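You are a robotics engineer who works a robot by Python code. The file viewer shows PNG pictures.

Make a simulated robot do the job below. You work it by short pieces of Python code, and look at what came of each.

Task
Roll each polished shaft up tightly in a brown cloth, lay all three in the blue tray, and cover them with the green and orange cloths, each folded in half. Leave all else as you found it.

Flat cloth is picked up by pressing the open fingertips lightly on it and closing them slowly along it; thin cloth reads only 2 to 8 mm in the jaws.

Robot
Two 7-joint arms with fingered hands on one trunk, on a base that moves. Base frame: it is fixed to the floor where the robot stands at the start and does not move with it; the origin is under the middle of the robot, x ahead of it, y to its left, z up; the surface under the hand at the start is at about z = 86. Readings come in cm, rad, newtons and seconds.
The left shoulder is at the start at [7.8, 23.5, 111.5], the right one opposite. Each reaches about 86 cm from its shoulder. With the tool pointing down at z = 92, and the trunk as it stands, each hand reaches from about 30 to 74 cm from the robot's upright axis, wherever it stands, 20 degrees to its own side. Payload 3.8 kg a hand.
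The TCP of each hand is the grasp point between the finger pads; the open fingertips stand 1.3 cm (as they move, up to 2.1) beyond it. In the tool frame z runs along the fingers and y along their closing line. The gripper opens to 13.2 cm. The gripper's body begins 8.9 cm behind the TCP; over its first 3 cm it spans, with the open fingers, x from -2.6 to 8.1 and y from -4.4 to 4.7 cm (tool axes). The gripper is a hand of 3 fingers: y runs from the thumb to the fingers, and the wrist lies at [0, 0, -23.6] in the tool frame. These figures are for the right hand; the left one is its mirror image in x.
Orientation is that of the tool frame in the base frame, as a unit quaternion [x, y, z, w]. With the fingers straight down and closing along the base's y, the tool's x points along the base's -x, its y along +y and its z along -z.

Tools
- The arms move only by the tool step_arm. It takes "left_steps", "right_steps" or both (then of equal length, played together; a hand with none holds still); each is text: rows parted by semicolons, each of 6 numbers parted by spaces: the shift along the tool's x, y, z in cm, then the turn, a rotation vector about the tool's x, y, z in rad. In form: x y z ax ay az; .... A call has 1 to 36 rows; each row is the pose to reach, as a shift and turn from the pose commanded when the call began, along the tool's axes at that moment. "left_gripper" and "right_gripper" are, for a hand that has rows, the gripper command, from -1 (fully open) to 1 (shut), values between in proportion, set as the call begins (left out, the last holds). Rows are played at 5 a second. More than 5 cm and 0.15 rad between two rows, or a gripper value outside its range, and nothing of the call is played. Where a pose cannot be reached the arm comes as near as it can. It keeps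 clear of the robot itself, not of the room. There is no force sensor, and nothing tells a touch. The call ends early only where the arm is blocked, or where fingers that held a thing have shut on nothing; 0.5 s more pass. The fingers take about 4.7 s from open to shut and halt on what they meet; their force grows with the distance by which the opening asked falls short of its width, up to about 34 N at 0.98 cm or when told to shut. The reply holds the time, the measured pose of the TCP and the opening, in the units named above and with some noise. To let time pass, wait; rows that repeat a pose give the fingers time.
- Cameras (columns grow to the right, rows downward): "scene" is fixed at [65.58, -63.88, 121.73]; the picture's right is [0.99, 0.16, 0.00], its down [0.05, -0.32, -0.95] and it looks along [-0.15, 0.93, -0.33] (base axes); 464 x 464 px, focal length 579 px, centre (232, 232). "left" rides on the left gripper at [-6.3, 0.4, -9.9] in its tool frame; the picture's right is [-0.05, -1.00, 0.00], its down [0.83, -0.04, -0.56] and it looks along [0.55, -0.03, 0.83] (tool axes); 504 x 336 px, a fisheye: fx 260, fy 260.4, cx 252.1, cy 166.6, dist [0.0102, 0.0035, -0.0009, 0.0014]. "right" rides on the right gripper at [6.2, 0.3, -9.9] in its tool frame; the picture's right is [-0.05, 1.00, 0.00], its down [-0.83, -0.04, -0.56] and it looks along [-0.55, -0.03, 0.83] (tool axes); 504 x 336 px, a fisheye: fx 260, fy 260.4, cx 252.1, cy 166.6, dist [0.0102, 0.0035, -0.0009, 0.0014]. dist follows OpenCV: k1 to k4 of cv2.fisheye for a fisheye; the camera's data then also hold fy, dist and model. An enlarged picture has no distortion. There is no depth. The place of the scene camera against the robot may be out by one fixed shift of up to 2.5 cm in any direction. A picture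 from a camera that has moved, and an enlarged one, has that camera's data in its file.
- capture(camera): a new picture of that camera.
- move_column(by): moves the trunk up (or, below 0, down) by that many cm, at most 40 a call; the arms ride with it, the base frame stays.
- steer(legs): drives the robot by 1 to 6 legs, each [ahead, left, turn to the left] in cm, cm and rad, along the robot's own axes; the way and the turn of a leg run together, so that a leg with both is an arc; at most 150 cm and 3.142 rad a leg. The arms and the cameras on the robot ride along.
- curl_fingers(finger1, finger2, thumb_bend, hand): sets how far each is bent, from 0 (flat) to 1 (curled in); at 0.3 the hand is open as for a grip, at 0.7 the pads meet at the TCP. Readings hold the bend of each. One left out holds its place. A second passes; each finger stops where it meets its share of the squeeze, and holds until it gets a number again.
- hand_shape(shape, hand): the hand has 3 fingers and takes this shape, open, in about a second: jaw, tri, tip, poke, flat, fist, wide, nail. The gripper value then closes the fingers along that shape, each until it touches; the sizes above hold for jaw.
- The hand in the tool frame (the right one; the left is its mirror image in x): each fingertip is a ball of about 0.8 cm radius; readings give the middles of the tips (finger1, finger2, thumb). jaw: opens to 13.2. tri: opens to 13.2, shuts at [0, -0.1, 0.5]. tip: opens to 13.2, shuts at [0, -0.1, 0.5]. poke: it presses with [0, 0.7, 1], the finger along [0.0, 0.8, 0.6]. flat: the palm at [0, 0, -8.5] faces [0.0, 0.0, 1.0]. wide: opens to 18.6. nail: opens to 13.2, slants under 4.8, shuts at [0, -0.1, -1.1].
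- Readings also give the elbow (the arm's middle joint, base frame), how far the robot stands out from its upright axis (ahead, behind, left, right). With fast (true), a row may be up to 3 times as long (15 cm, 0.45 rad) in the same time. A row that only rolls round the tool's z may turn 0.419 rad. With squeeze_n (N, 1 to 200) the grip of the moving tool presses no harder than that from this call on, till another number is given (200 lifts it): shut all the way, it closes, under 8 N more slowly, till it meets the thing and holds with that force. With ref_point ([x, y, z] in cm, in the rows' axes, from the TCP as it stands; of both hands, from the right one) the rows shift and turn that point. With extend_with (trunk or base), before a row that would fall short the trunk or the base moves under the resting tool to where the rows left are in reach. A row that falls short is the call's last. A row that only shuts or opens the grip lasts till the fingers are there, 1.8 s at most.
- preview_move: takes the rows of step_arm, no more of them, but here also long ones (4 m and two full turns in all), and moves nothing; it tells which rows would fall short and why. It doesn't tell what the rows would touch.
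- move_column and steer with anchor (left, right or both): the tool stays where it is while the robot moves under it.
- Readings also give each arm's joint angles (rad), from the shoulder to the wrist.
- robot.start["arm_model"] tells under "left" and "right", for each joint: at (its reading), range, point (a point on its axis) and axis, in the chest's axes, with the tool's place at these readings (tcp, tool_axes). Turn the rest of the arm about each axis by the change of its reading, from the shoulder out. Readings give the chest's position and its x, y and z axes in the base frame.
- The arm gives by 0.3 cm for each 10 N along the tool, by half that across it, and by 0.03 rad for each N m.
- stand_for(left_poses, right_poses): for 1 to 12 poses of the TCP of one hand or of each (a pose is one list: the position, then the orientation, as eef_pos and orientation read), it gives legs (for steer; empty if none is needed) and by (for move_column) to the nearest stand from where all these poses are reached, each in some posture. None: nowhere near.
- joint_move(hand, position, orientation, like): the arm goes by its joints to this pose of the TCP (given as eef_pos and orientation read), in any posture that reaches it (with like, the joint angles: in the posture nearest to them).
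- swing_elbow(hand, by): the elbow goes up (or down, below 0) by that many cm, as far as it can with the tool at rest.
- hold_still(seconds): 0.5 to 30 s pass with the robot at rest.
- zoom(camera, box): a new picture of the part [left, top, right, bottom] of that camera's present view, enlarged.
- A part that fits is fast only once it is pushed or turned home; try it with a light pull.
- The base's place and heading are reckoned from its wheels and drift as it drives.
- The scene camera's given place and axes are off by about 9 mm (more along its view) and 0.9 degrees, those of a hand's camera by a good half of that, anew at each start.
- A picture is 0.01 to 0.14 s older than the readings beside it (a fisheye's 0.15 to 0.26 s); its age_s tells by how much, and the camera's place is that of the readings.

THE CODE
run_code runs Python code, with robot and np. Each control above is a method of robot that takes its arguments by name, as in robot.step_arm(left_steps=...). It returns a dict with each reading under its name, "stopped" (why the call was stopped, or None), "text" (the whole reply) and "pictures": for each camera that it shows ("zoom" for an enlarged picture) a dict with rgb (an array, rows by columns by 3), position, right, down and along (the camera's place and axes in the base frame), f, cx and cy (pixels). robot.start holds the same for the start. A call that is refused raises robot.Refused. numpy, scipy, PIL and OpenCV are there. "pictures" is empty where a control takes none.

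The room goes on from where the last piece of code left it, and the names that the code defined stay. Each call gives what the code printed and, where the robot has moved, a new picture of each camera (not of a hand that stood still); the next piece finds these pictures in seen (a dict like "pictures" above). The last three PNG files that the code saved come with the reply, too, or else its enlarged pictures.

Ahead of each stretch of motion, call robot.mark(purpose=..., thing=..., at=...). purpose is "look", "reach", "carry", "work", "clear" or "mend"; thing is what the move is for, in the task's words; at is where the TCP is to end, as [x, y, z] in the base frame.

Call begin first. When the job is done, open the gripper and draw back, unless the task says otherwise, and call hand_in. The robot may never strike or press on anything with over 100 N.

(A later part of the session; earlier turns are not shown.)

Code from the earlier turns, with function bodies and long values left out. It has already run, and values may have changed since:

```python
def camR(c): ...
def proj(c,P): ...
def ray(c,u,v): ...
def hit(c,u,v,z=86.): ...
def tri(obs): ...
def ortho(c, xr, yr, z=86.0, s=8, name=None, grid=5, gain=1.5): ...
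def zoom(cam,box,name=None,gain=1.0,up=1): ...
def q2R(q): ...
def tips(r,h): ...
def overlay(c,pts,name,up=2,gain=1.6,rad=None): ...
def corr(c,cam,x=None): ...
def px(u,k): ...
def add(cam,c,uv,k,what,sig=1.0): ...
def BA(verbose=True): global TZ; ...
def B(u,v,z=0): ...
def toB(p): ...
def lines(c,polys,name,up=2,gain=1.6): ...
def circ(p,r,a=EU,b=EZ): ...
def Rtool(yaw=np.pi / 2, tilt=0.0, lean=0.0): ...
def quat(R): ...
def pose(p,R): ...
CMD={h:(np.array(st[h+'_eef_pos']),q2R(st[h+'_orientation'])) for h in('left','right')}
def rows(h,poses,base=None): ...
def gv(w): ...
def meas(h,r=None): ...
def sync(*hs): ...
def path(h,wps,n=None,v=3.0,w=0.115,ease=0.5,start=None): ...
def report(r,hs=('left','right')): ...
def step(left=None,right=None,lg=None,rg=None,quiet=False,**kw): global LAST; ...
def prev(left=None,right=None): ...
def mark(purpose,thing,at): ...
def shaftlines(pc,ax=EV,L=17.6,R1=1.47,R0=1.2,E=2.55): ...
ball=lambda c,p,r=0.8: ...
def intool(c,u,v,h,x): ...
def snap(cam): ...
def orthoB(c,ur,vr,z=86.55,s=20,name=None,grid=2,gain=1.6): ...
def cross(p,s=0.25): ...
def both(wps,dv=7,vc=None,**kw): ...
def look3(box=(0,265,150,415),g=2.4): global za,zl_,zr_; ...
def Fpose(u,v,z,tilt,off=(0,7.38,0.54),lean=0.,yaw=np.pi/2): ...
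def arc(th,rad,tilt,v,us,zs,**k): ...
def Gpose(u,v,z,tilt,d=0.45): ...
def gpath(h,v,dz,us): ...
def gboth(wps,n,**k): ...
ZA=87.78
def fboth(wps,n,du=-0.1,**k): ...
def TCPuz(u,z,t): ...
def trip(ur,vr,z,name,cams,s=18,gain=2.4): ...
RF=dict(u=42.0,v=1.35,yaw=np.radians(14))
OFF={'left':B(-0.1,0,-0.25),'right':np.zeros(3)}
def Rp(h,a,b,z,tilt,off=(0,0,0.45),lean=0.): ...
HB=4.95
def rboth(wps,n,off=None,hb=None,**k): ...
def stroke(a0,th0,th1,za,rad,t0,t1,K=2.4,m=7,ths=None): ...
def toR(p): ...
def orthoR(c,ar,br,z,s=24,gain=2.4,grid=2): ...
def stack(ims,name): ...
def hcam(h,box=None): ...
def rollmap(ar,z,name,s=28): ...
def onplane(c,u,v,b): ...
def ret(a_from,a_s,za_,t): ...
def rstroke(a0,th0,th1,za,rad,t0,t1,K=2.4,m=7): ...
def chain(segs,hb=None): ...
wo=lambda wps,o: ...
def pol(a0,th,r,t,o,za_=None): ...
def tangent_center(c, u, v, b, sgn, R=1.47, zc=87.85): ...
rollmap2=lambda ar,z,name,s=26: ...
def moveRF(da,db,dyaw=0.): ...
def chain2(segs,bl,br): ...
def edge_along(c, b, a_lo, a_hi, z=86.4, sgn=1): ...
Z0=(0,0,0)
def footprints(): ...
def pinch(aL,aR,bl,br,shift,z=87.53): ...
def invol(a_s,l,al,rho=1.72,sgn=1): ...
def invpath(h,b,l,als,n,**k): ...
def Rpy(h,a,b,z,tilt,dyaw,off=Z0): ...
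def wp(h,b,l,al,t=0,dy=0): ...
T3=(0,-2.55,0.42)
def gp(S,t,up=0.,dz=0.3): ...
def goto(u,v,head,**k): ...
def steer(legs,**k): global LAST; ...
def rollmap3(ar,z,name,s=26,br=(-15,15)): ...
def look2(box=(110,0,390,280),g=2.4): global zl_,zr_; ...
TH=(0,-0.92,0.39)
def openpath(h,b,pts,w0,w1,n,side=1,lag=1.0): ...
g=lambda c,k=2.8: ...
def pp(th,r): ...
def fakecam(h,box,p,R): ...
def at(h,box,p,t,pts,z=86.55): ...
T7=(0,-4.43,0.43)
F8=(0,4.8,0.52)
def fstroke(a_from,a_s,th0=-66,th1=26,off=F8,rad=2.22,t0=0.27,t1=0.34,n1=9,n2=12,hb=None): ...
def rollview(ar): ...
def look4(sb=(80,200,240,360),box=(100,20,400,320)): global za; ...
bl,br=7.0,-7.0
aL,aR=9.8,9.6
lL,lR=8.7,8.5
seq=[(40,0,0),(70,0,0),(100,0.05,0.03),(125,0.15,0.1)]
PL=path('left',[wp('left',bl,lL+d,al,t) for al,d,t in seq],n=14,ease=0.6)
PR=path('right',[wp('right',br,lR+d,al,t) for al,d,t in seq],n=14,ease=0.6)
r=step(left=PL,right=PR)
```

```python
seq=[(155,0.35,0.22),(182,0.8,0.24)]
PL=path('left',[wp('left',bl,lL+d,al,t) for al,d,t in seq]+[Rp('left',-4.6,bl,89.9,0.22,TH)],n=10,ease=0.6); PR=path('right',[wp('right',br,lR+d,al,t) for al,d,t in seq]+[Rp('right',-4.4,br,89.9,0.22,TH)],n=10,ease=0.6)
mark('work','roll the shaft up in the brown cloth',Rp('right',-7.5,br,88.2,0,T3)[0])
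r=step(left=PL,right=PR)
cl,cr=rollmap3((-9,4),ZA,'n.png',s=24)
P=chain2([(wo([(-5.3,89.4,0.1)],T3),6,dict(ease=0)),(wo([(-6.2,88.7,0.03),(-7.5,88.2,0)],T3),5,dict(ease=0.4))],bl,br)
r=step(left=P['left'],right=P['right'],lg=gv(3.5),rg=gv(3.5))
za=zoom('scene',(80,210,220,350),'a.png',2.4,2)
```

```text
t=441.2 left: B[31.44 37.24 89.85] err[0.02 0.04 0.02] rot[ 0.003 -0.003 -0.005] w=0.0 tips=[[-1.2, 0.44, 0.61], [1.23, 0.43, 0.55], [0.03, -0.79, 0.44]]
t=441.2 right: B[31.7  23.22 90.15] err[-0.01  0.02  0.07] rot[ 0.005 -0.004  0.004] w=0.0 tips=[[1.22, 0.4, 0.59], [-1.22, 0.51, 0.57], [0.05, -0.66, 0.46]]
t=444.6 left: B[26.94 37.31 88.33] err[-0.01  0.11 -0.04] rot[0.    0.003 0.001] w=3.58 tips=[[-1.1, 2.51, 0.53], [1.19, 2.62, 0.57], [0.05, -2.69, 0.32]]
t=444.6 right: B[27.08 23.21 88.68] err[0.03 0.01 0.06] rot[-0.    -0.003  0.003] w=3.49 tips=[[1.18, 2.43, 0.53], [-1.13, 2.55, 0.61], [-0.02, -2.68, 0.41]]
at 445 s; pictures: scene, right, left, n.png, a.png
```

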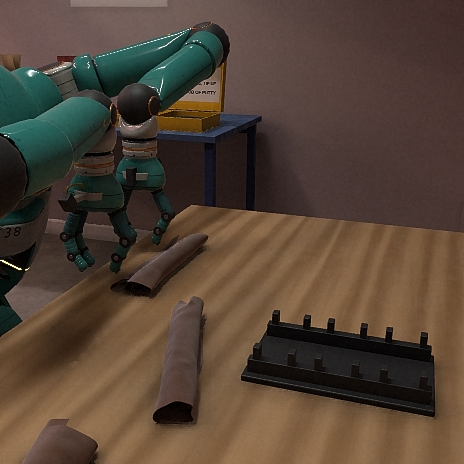

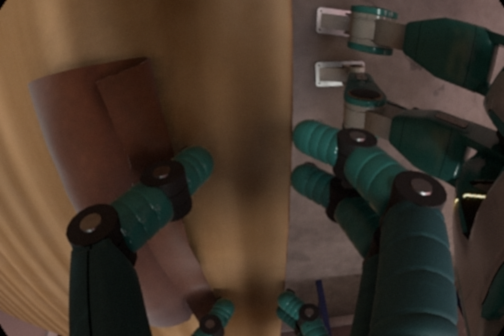

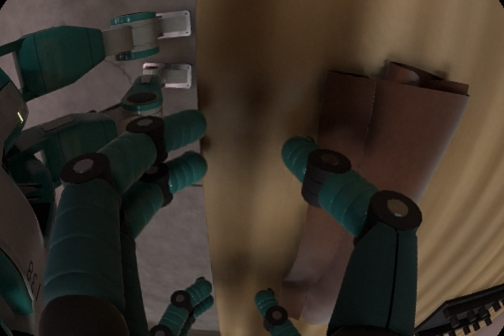

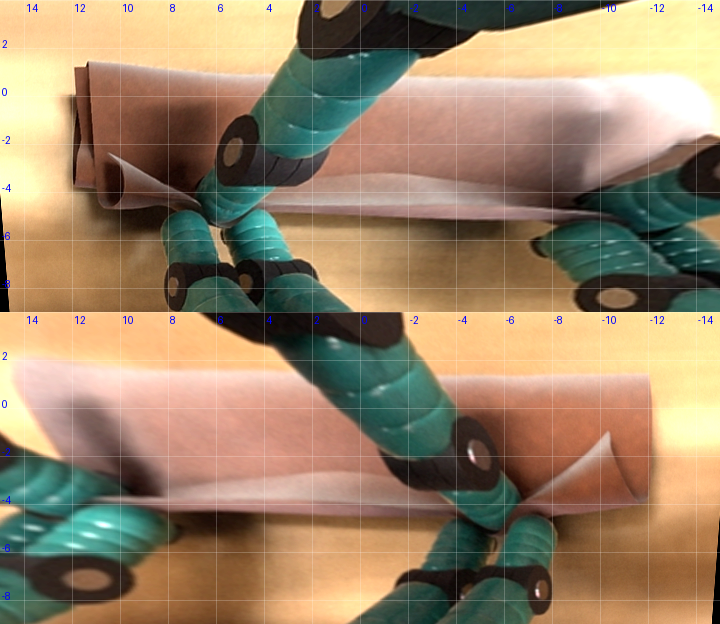

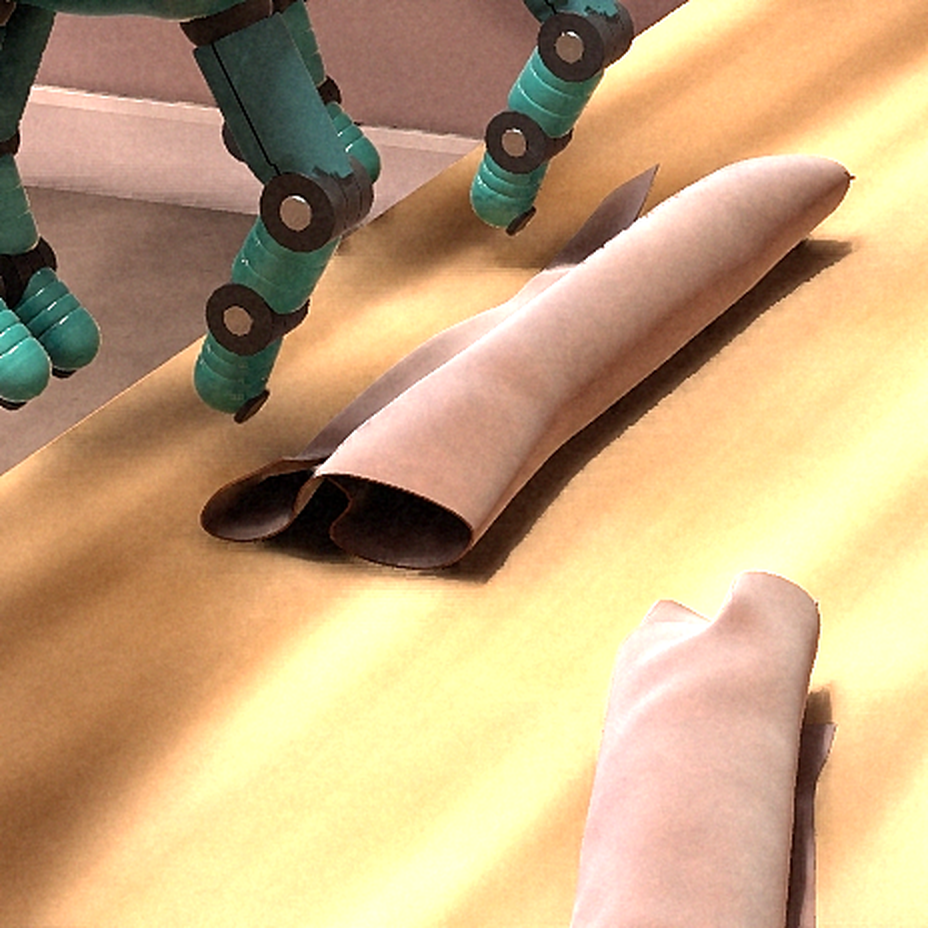

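```python
mark('reach','rolled brown cloth',Rp('right',-2.9,-HB,ZA+3.4,0.28,F8)[0])
PL=path('left',[Rp('left',-10.3,6.9,91.6,0.03,Z0),Rp('left',-4.5,5.8,94.0,0.15,Z0),Rp('left',-2.9,HB,ZA+3.5,0.28,F8)],n=11)
PR=path('right',[Rp('right',-10.3,-6.9,91.6,0.03,Z0),Rp('right',-4.5,-5.8,94.0,0.15,Z0),Rp('right',-2.9,-HB,ZA+3.5,0.28,F8)],n=11)
r=step(left=PL,right=PR,lg=gv(8),rg=gv(8))
cl,cr=rollmap3((-8,5),ZA+0.3,'m.png',s=30)
```

```text
t=447.3 left: B[38.59 35.2  92.82] err[ 0.02  0.05 -0.04] rot[0.004 0.002 0.002] w=7.82 tips=[[-1.22, 4.78, 0.49], [1.22, 4.76, 0.44], [0.03, -4.93, 0.42]]
t=447.3 right: B[38.68 25.25 93.15] err[ 0.01 -0.    0.04] rot[ 0.002 -0.001 -0.001] w=7.87 tips=[[1.21, 4.81, 0.52], [-1.2, 4.63, 0.66], [0.01, -4.88, 0.4]]
at 447 s; pictures: scene, right, left, m.png
```

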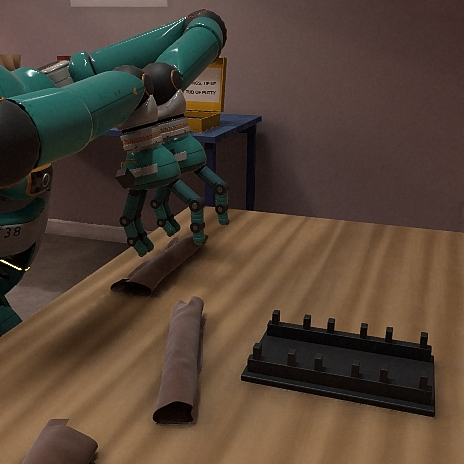

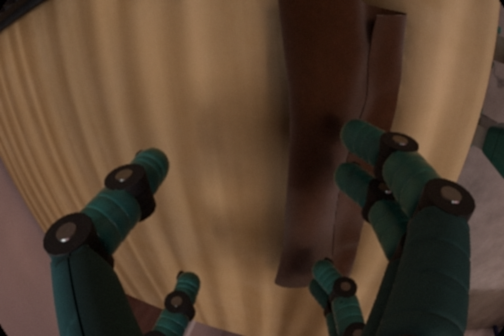

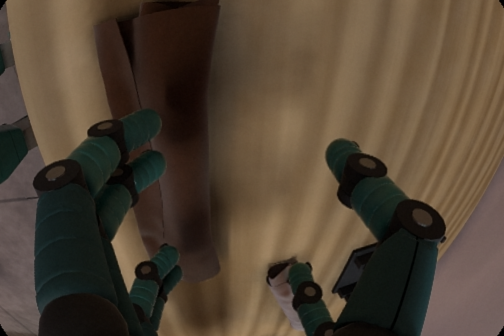

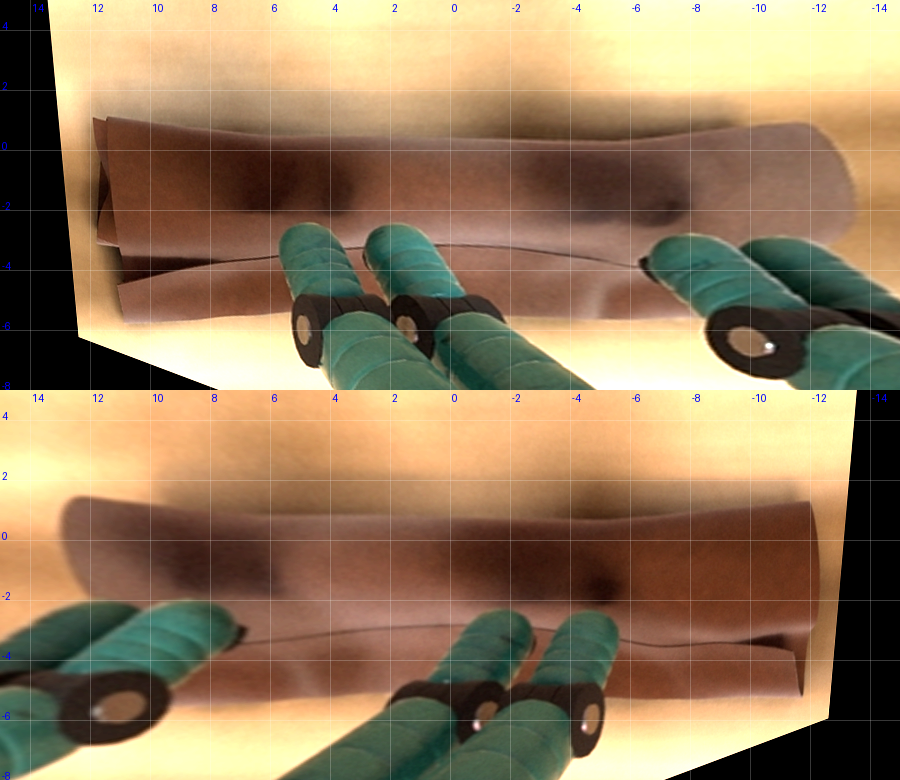

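```python
moveRF(-1.2,0,0.01); a_s=0.0
S=stroke(a_s,-45,24,ZA+0.05,2.22,0.28,0.33,K=2.45)
P=chain([(wo([(a_s-1.9,ZA+2.4,0.28),S[0]],F8),3,dict(ease=0.6)),(wo(S[1:],F8),10,dict(ease=0.5))])
mark('work','roll the shaft up in the brown cloth',P['right'][-1][0])
r=step(left=P['left'],right=P['right'])
def rollview2(ar,sb):
    global za
    za=zoom('scene',sb,'a.png',2.4,2)
    cl=hcam('left',(0,0,336,336)); cr=hcam('right',(168,0,504,336))
    stack([orthoR(c,ar,(-15,15),ZA+0.3,s=30) for c in(cl,cr)],'m.png')
rollview2((-6,8),(100,210,240,350))
```

```text
t=450.3 left: B[44.03 35.33 91.71] err[ 0.01  0.09 -0.04] rot[0.003 0.008 0.002] w=7.97 tips=[[-1.22, 4.78, 0.49], [1.22, 4.76, 0.44], [0.03, -4.93, 0.42]]
t=450.3 right: B[44.18 25.35 92.05] err[-0.03  0.01  0.05] rot[ 0.006  0.002 -0.001] w=7.97 tips=[[1.21, 4.81, 0.52], [-1.07, 4.78, 0.49], [0.01, -4.88, 0.4]]
at 450 s; pictures: scene, right, left, a.png, m.png
```

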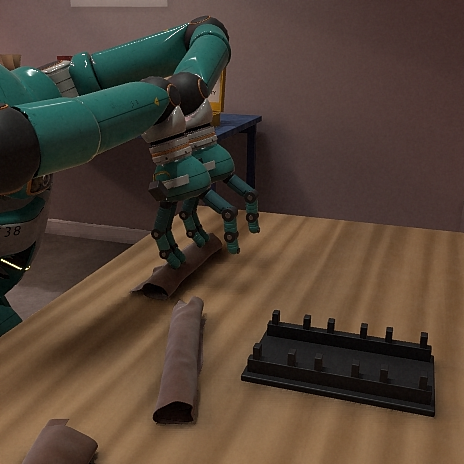

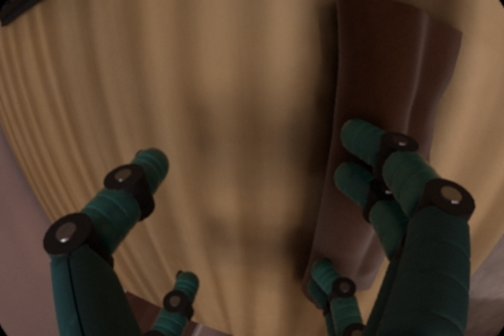

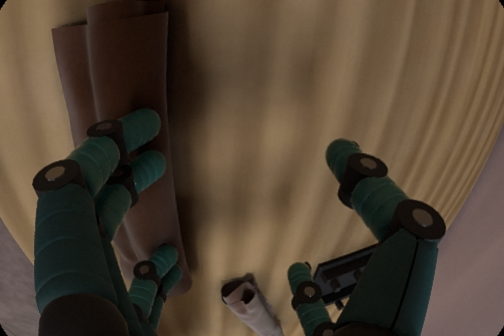

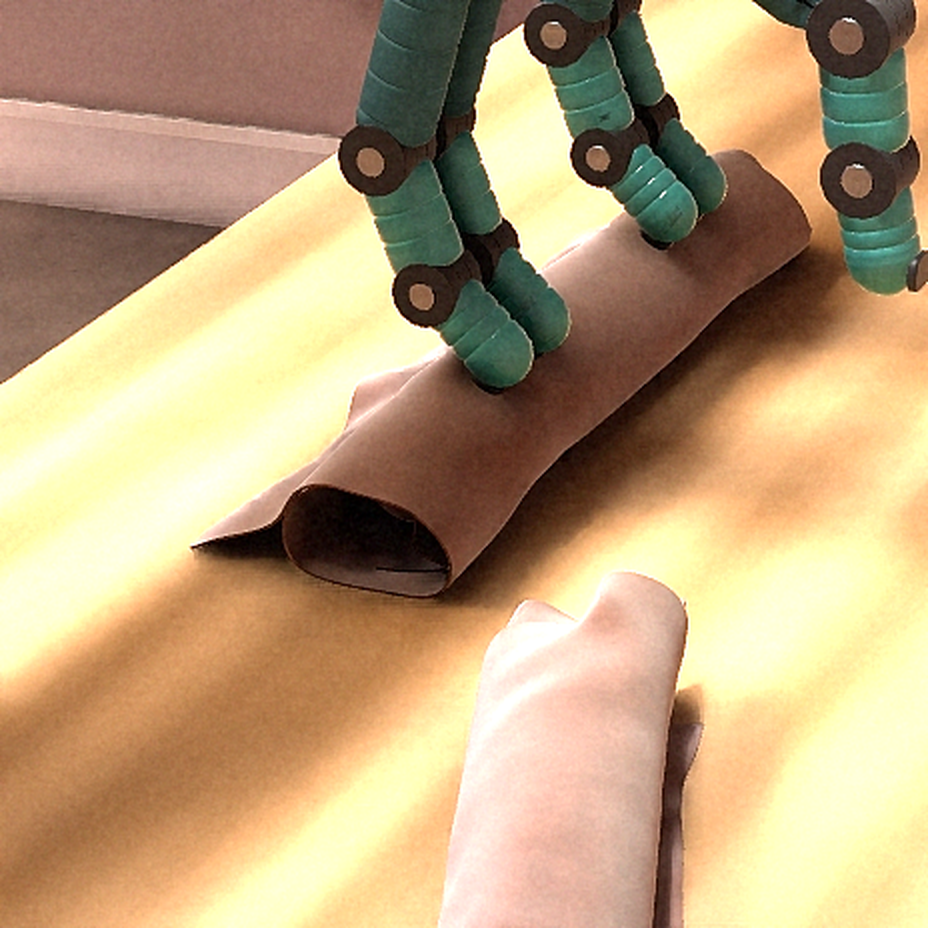

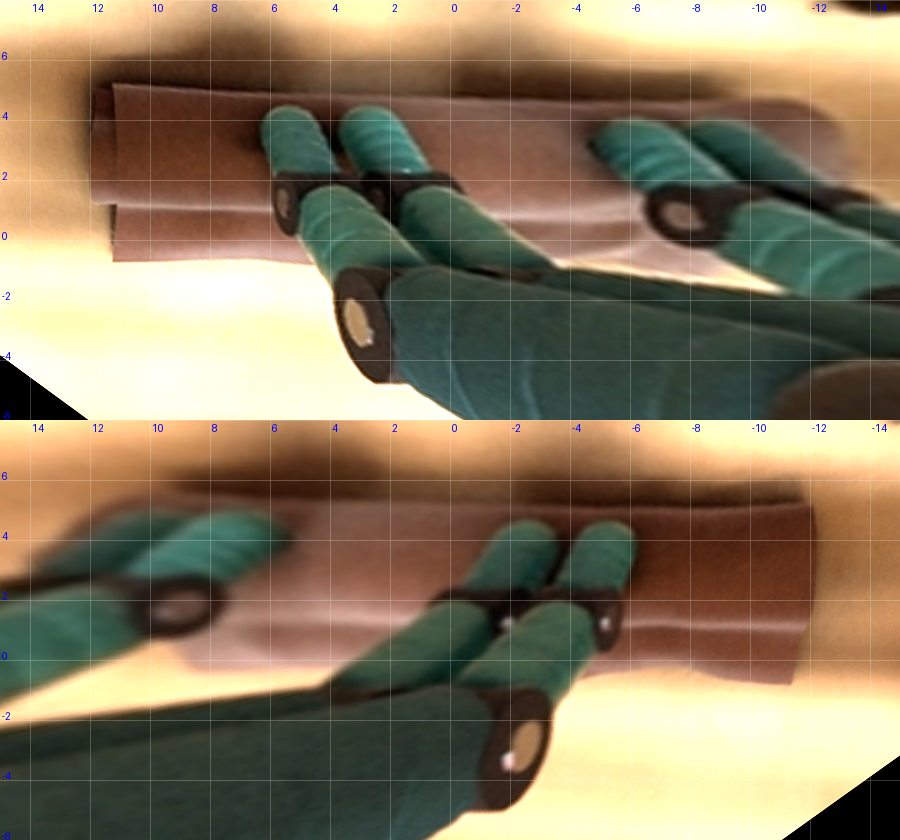

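```python
moveRF(3.0,0,0.02)
P=fstroke(0.8,0.0)
mark('work','roll the shaft up in the brown cloth',P['right'][-1][0])
r=step(left=P['left'],right=P['right'])
rollview2((-3,11),(120,210,260,350))
```

```text
t=455.0 left: B[47.98 35.51 91.69] err[ 0.03  0.06 -0.07] rot[ 0.002  0.002 -0.002] w=8.01 tips=[[-1.22, 4.78, 0.49], [1.22, 4.76, 0.44], [0.03, -4.93, 0.42]]
t=455.0 right: B[48.33 25.57 92.13] err[-0.02  0.01  0.12] rot[-0.002  0.001 -0.003] w=7.9 tips=[[1.14, 4.69, 0.45], [-1.22, 4.7, 0.47], [0.01, -4.88, 0.4]]
at 455 s; pictures: scene, right, left, a.png, m.png
```

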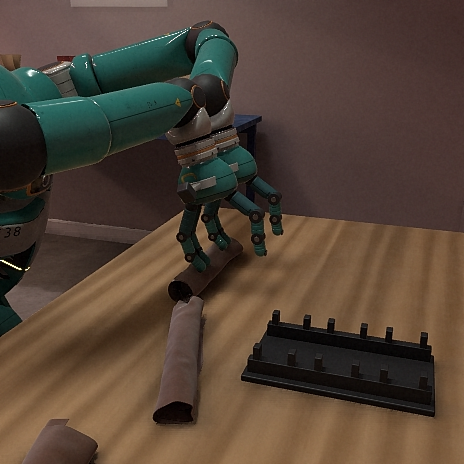

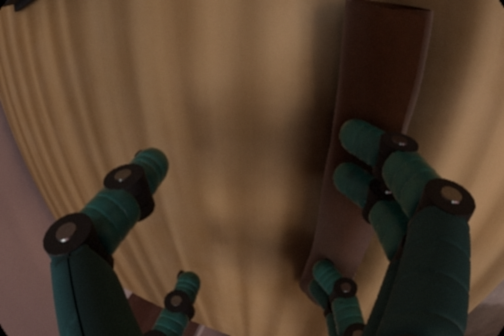

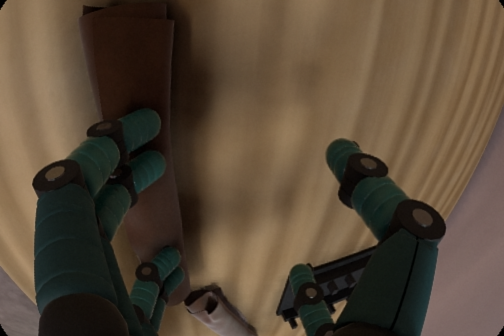

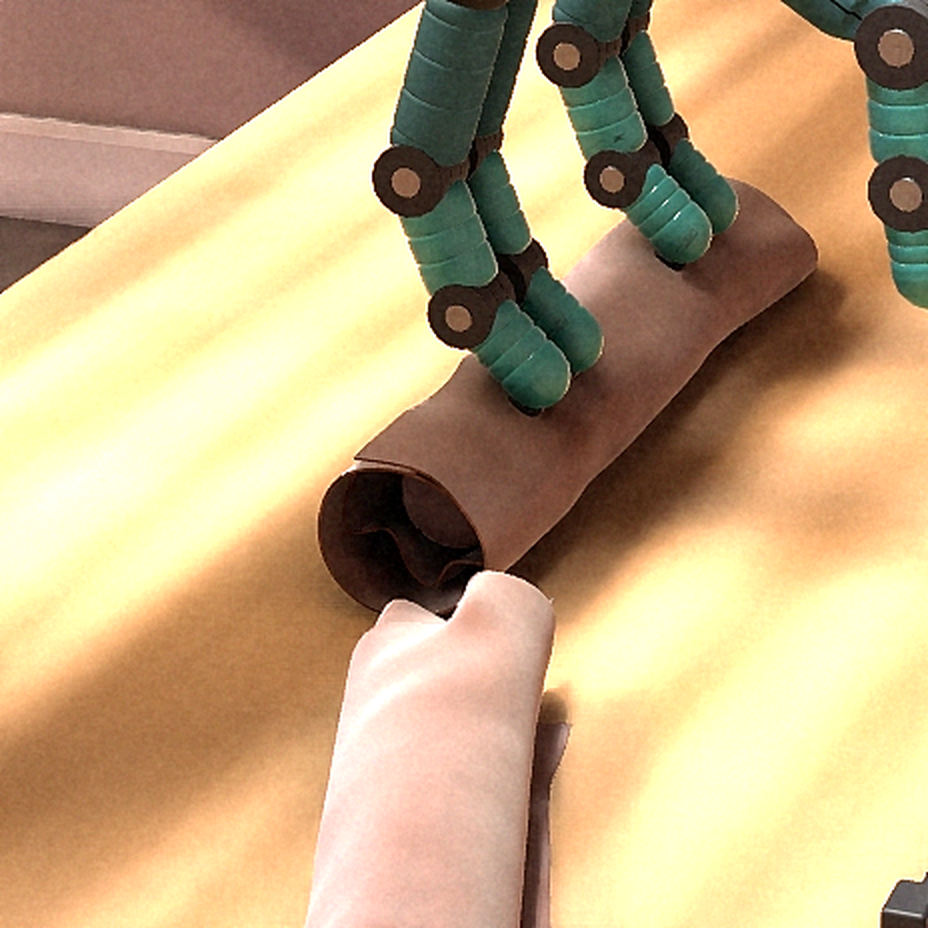

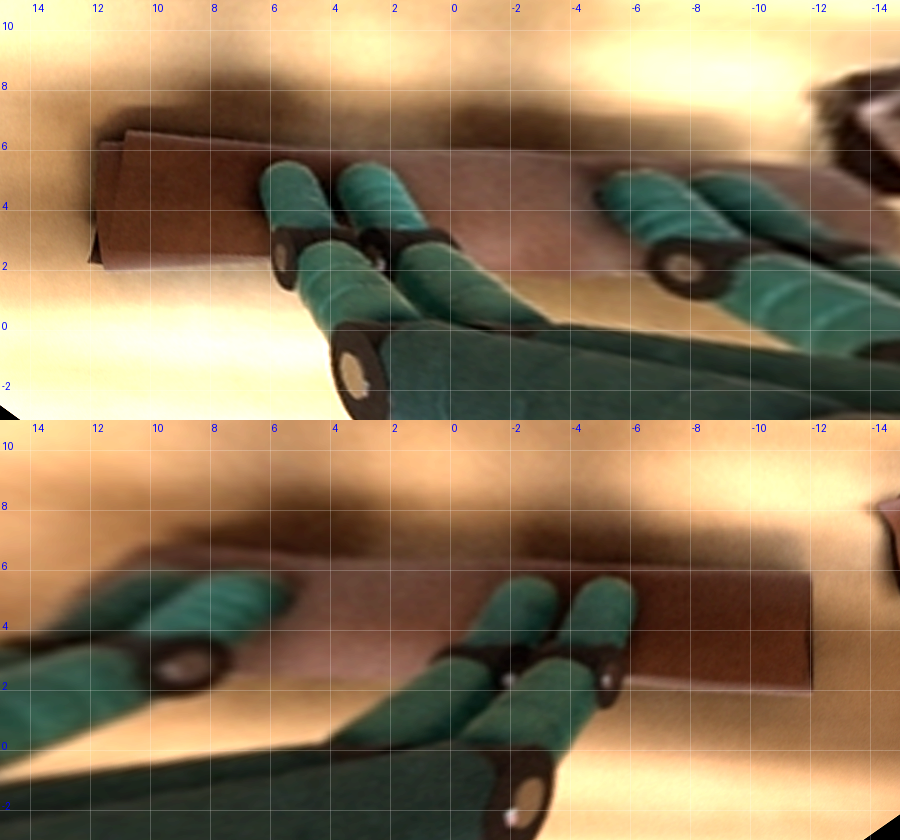

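```python
moveRF(4.2,0,0.025)
P=fstroke(0.8,0.0,th1=24)
mark('work','roll the shaft up in the brown cloth',P['right'][-1][0])
r=step(left=P['left'],right=P['right'])
rollview2((-3,11),(140,210,280,350))
```

```text
t=459.7 left: B[51.84 35.87 91.71] err[-0.02  0.07 -0.08] rot[0.002 0.004 0.   ] w=8.05 tips=[[-1.22, 4.78, 0.49], [1.2, 4.81, 0.55], [0.03, -4.93, 0.42]]
t=459.7 right: B[52.47 25.93 92.2 ] err[-0.03  0.01  0.16] rot[0.003 0.003 0.003] w=8.06 tips=[[1.24, 4.83, 0.59], [-1.23, 4.84, 0.61], [0.01, -4.88, 0.4]]
at 460 s; pictures: scene, right, left, a.png, m.png
```

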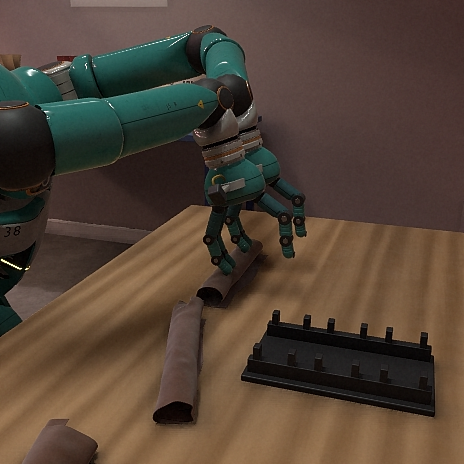

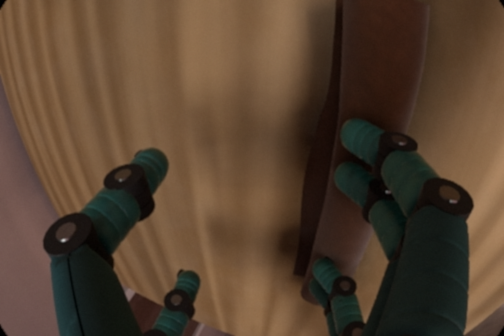

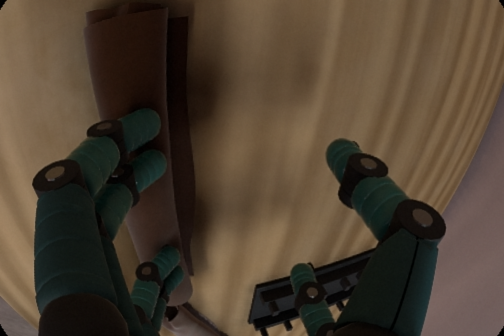

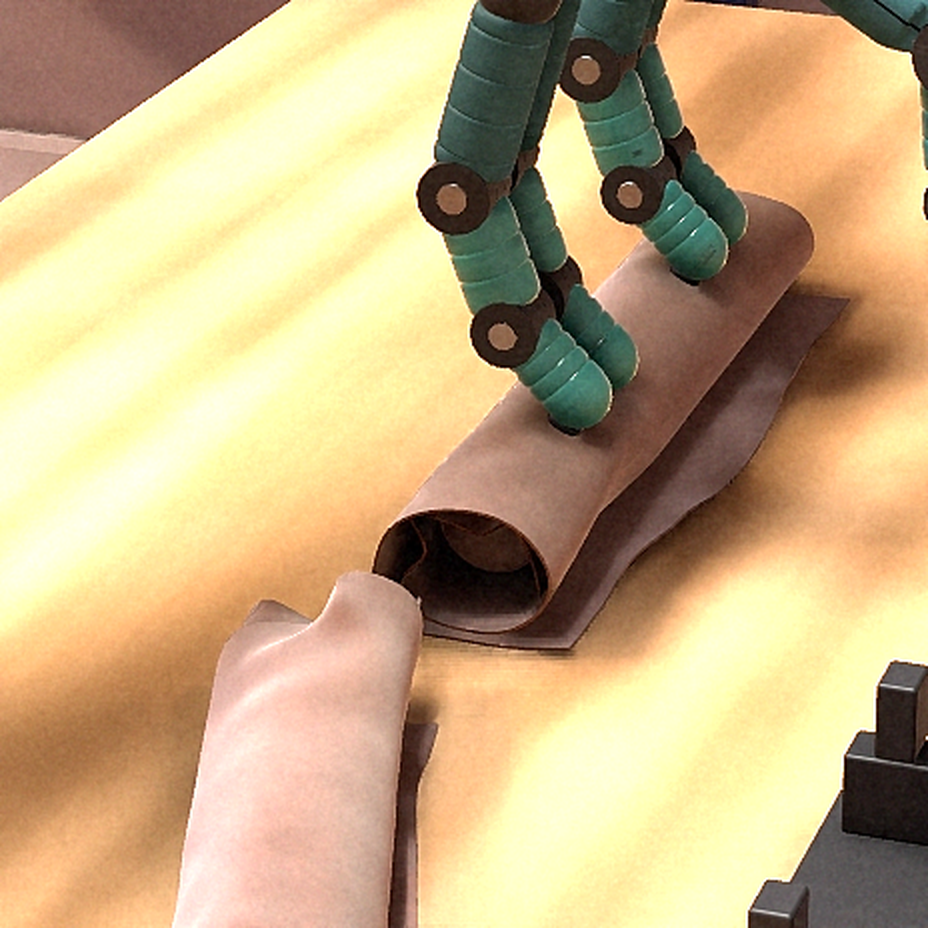

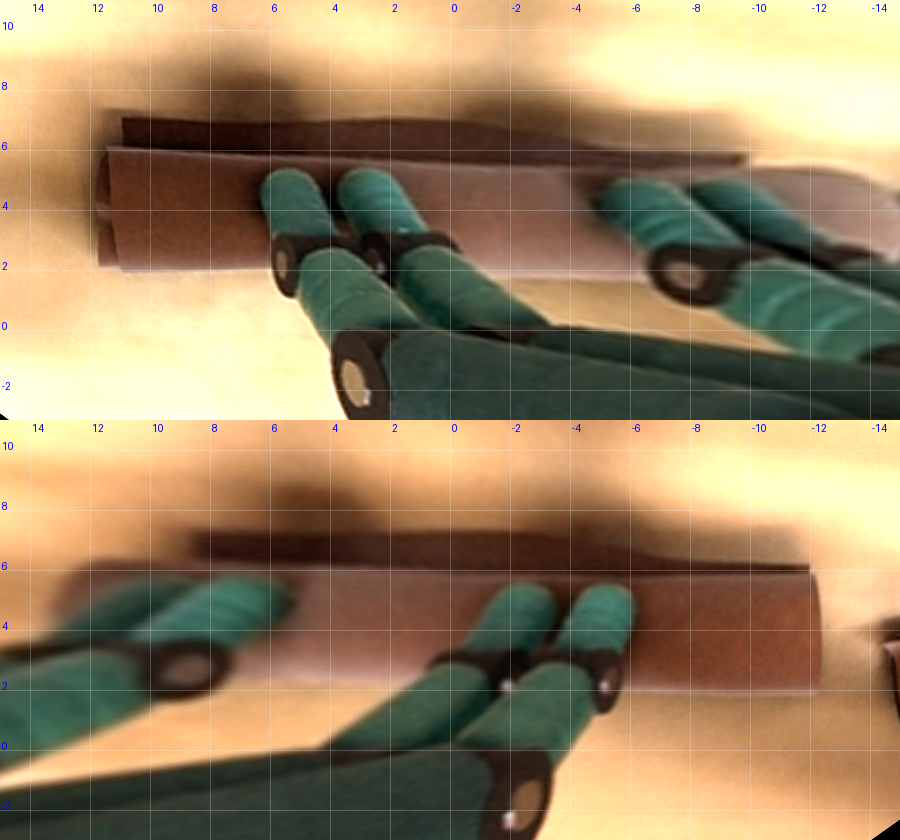

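```python
moveRF(3.9,0,0.02)
P=fstroke(0.8,0.0,th0=-68,th1=22)
mark('work','roll the shaft up in the brown cloth',P['right'][-1][0])
r=step(left=P['left'],right=P['right'])
rollview2((-3,11),(160,210,300,350))
```

```text
t=464.6 left: B[55.58 36.25 91.9 ] err[0.01 0.07 0.09] rot[-0.     0.006 -0.001] w=7.95 tips=[[-1.21, 4.71, 0.51], [1.18, 4.72, 0.61], [0.03, -4.93, 0.42]]
t=464.6 right: B[56.44 26.37 92.31] err[0.04 0.06 0.25] rot[-0.002 -0.001  0.001] w=7.87 tips=[[1.21, 4.72, 0.54], [-1.17, 4.67, 0.5], [0.01, -4.88, 0.4]]
at 465 s; pictures: scene, right, left, a.png, m.png
```

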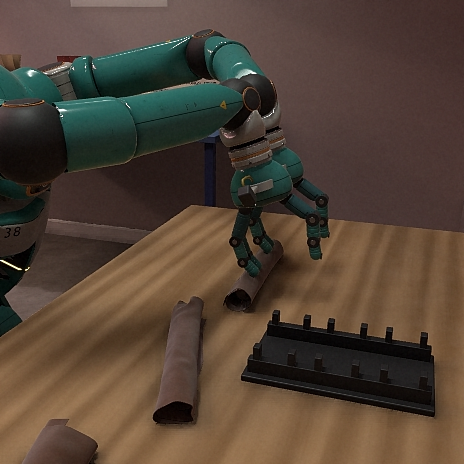

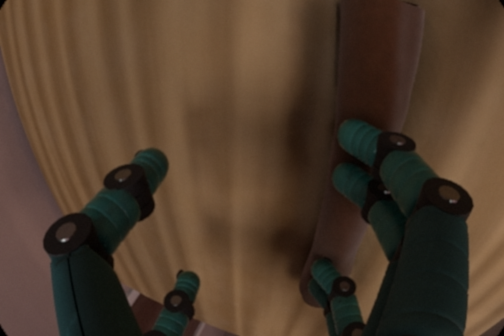

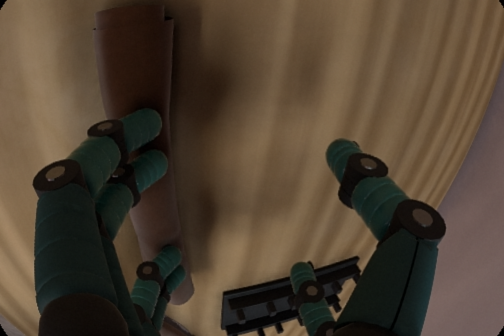

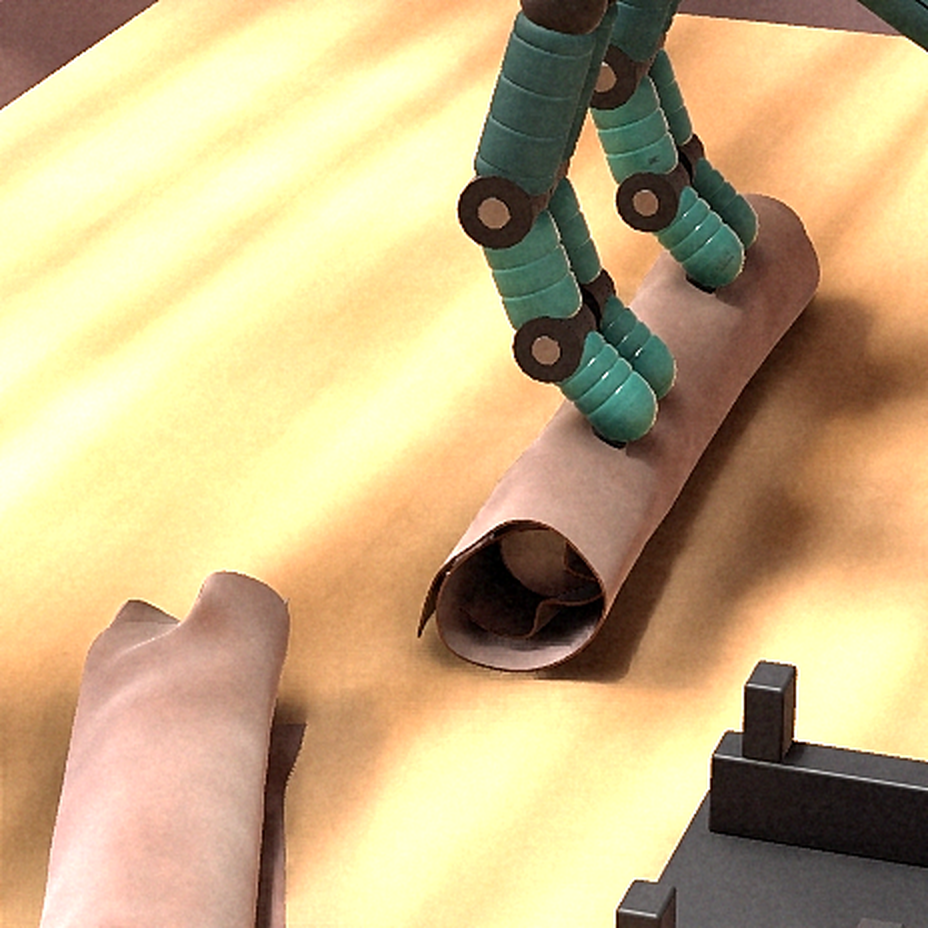

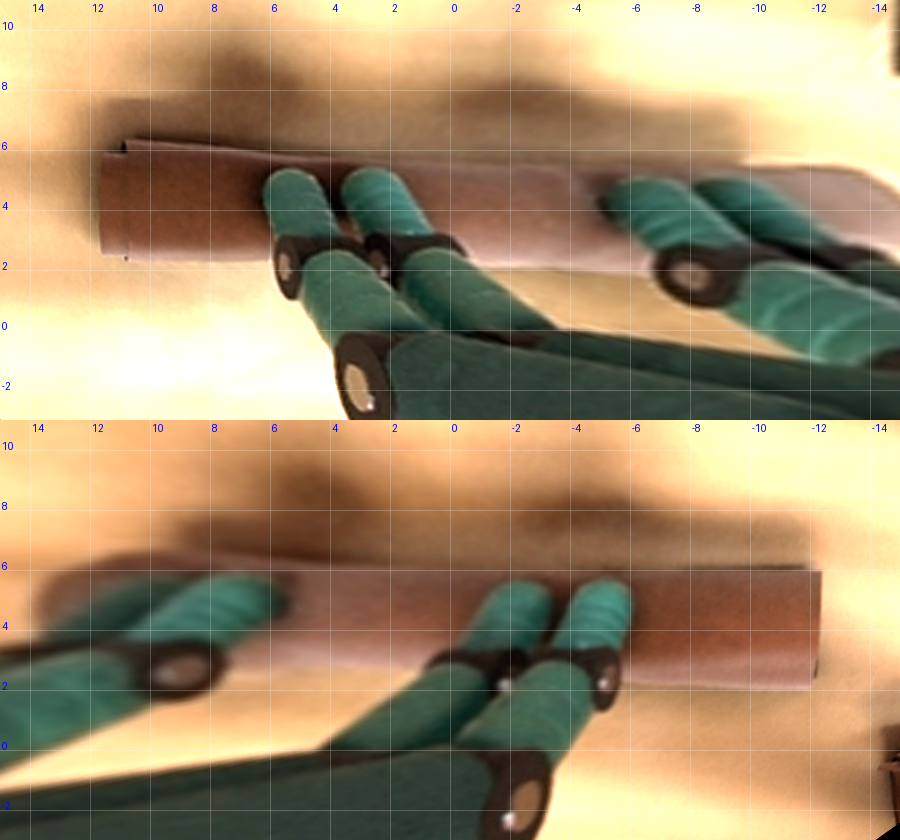

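```python
moveRF(4.05,0,0.03); ROLL_C=dict(RF); print(ROLL_C)
mark('reach','rolled shaft',Rp('right',0,-HB,87.8,0,Z0)[0])
P=chain([([(0.9,ZA+3.3,0.3,F8),(1.0,93.0,0.12,Z0),(-0.1,91.2,0,Z0)],8,dict(ease=0.7))])
r=step(left=P['left'],right=P['right'],lg=gv(6.4),rg=gv(6.4))
za=zoom('scene',(160,210,300,350),'a.png',2.4,2)
cl,cr=rollmap3((-6,6),ZA+0.2,'m.png',s=30)
```

```text
{'u': np.float64(51.03067759317682), 'v': np.float64(30.87383778791315), 'yaw': 0.105}
t=466.7 left: B[50.3  35.82 90.91] err[-0.02  0.03 -0.04] rot[-0.    -0.003 -0.   ] w=6.46 tips=[[-1.13, 3.99, 0.48], [1.2, 4.02, 0.44], [0.0, -4.09, 0.39]]
t=466.7 right: B[51.43 25.92 91.21] err[-0.02 -0.02  0.01] rot[-0.004 -0.001  0.002] w=6.36 tips=[[1.15, 3.99, 0.53], [-1.17, 3.98, 0.55], [-0.07, -4.06, 0.39]]
at 467 s; pictures: scene, right, left, a.png, m.png
```

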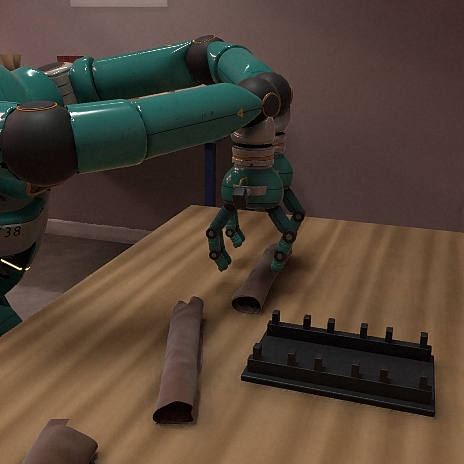

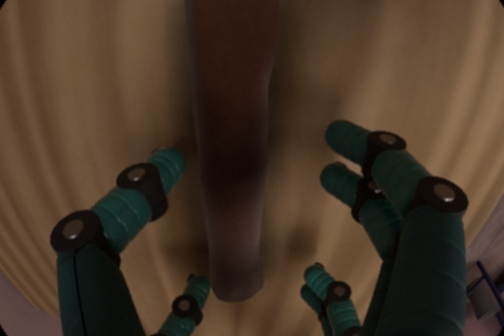

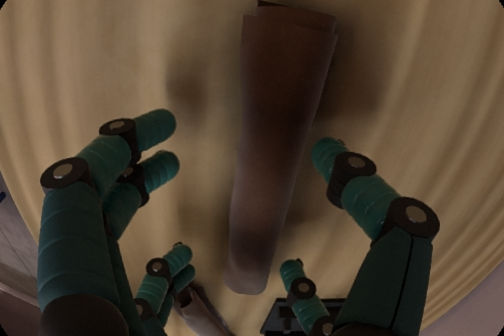

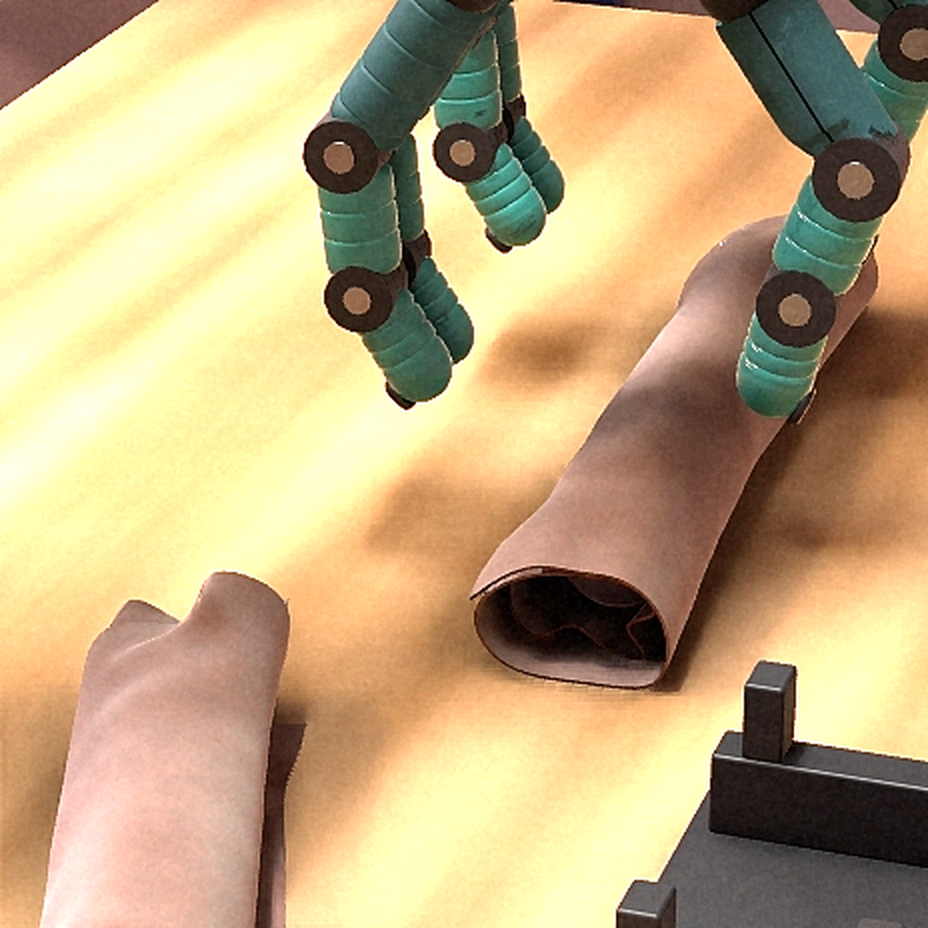

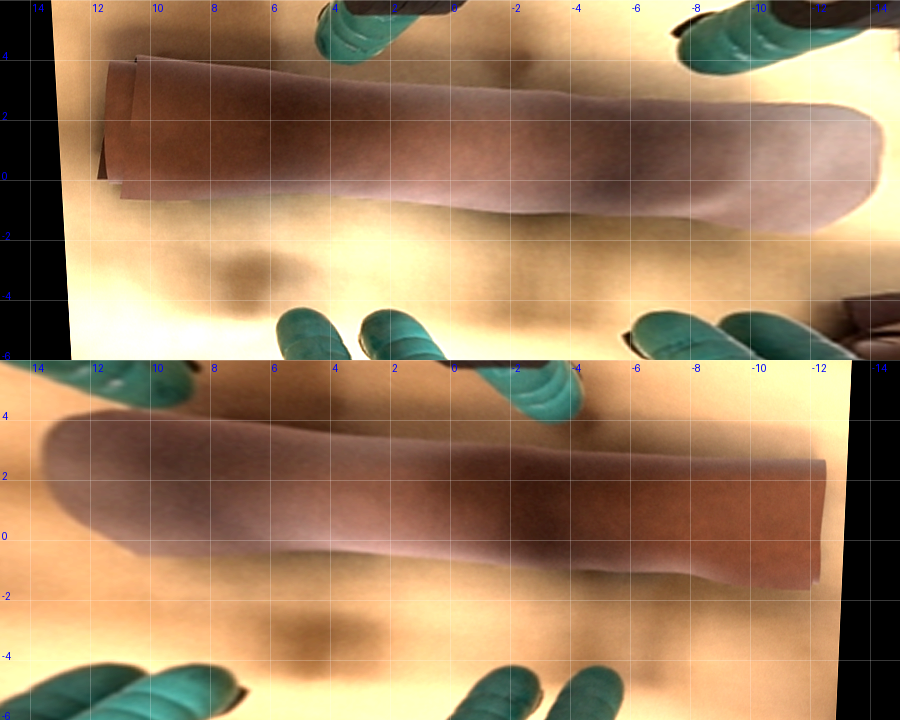

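```python
moveRF(1.35,0,0.06)
def both(a,zL,zR,t=0.,hb=None,da=(0,0)):
    hb=HB if hb is None else hb
    return Rp('left',a+da[0],hb,zL,t,Z0),Rp('right',a+da[1],-hb,zR,t,Z0)
def go2(wps,n,lg=None,rg=None,quiet=False,ease=0.7,**kw):
    return step(left=path('left',[w[0] for w in wps],n=n,ease=ease),right=path('right',[w[1] for w in wps],n=n,ease=ease),lg=lg,rg=rg,quiet=quiet,**kw)
mark('reach','rolled shaft',both(0,87.68,87.85)[1][0])
r=go2([both(0,90.2,90.2),both(0,87.68,87.85)],6,ease=0.9)
r=step(left=[CMD['left']]*8,right=[CMD['right']]*8,lg=1,rg=1,squeeze_n=30)
mark('carry','rolled shaft',B(70,-52,88.4))
r=go2([both(0,91.0,91.17)],5,ease=0.9)
za=zoom('scene',(170,200,310,340),'a.png',2.4,2)
look2((100,20,400,320))
```

```text
t=468.3 left: B[51.45 35.98 87.36] err[-0.01  0.08 -0.07] rot[ 0.     0.    -0.004] w=6.46 tips=[[-1.13, 3.99, 0.48], [1.2, 4.02, 0.44], [0.0, -4.09, 0.39]]
t=468.3 right: B[53.19 26.12 87.89] err[ 0.   -0.01  0.04] rot[-0.     0.003  0.002] w=6.36 tips=[[1.15, 3.99, 0.53], [-1.17, 3.98, 0.55], [-0.07, -4.06, 0.39]]
t=472.2 left: B[51.34 35.97 87.38] err[-0.12  0.07 -0.05] rot[-0.     0.003 -0.009] w=2.46 tips=[[-1.09, 1.67, 0.61], [1.19, 1.95, 0.56], [0.03, -2.23, 0.29]]
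t=472.2 right: B[53.21 26.14 87.86] err[0.03 0.01 0.01] rot[0.001 0.001 0.002] w=2.56 tips=[[1.26, 2.12, 0.53], [-1.19, 2.14, 0.51], [-0.01, -2.27, 0.4]]
t=474.0 left: B[51.51 35.97 90.61] err[ 0.05  0.07 -0.14] rot[-0.003 -0.    -0.007] w=2.38 tips=[[-1.24, 1.42, 0.42], [1.26, 1.98, 0.53], [0.01, -2.07, 0.36]]
t=474.0 right: B[53.23 26.06 90.93] err[ 0.04 -0.07 -0.24] rot[-0.     0.006  0.002] w=2.54 tips=[[1.26, 2.12, 0.53], [-1.19, 2.14, 0.51], [0.06, -2.15, 0.38]]
at 476 s; pictures: scene, right, left, a.png, b.png, c.png
```

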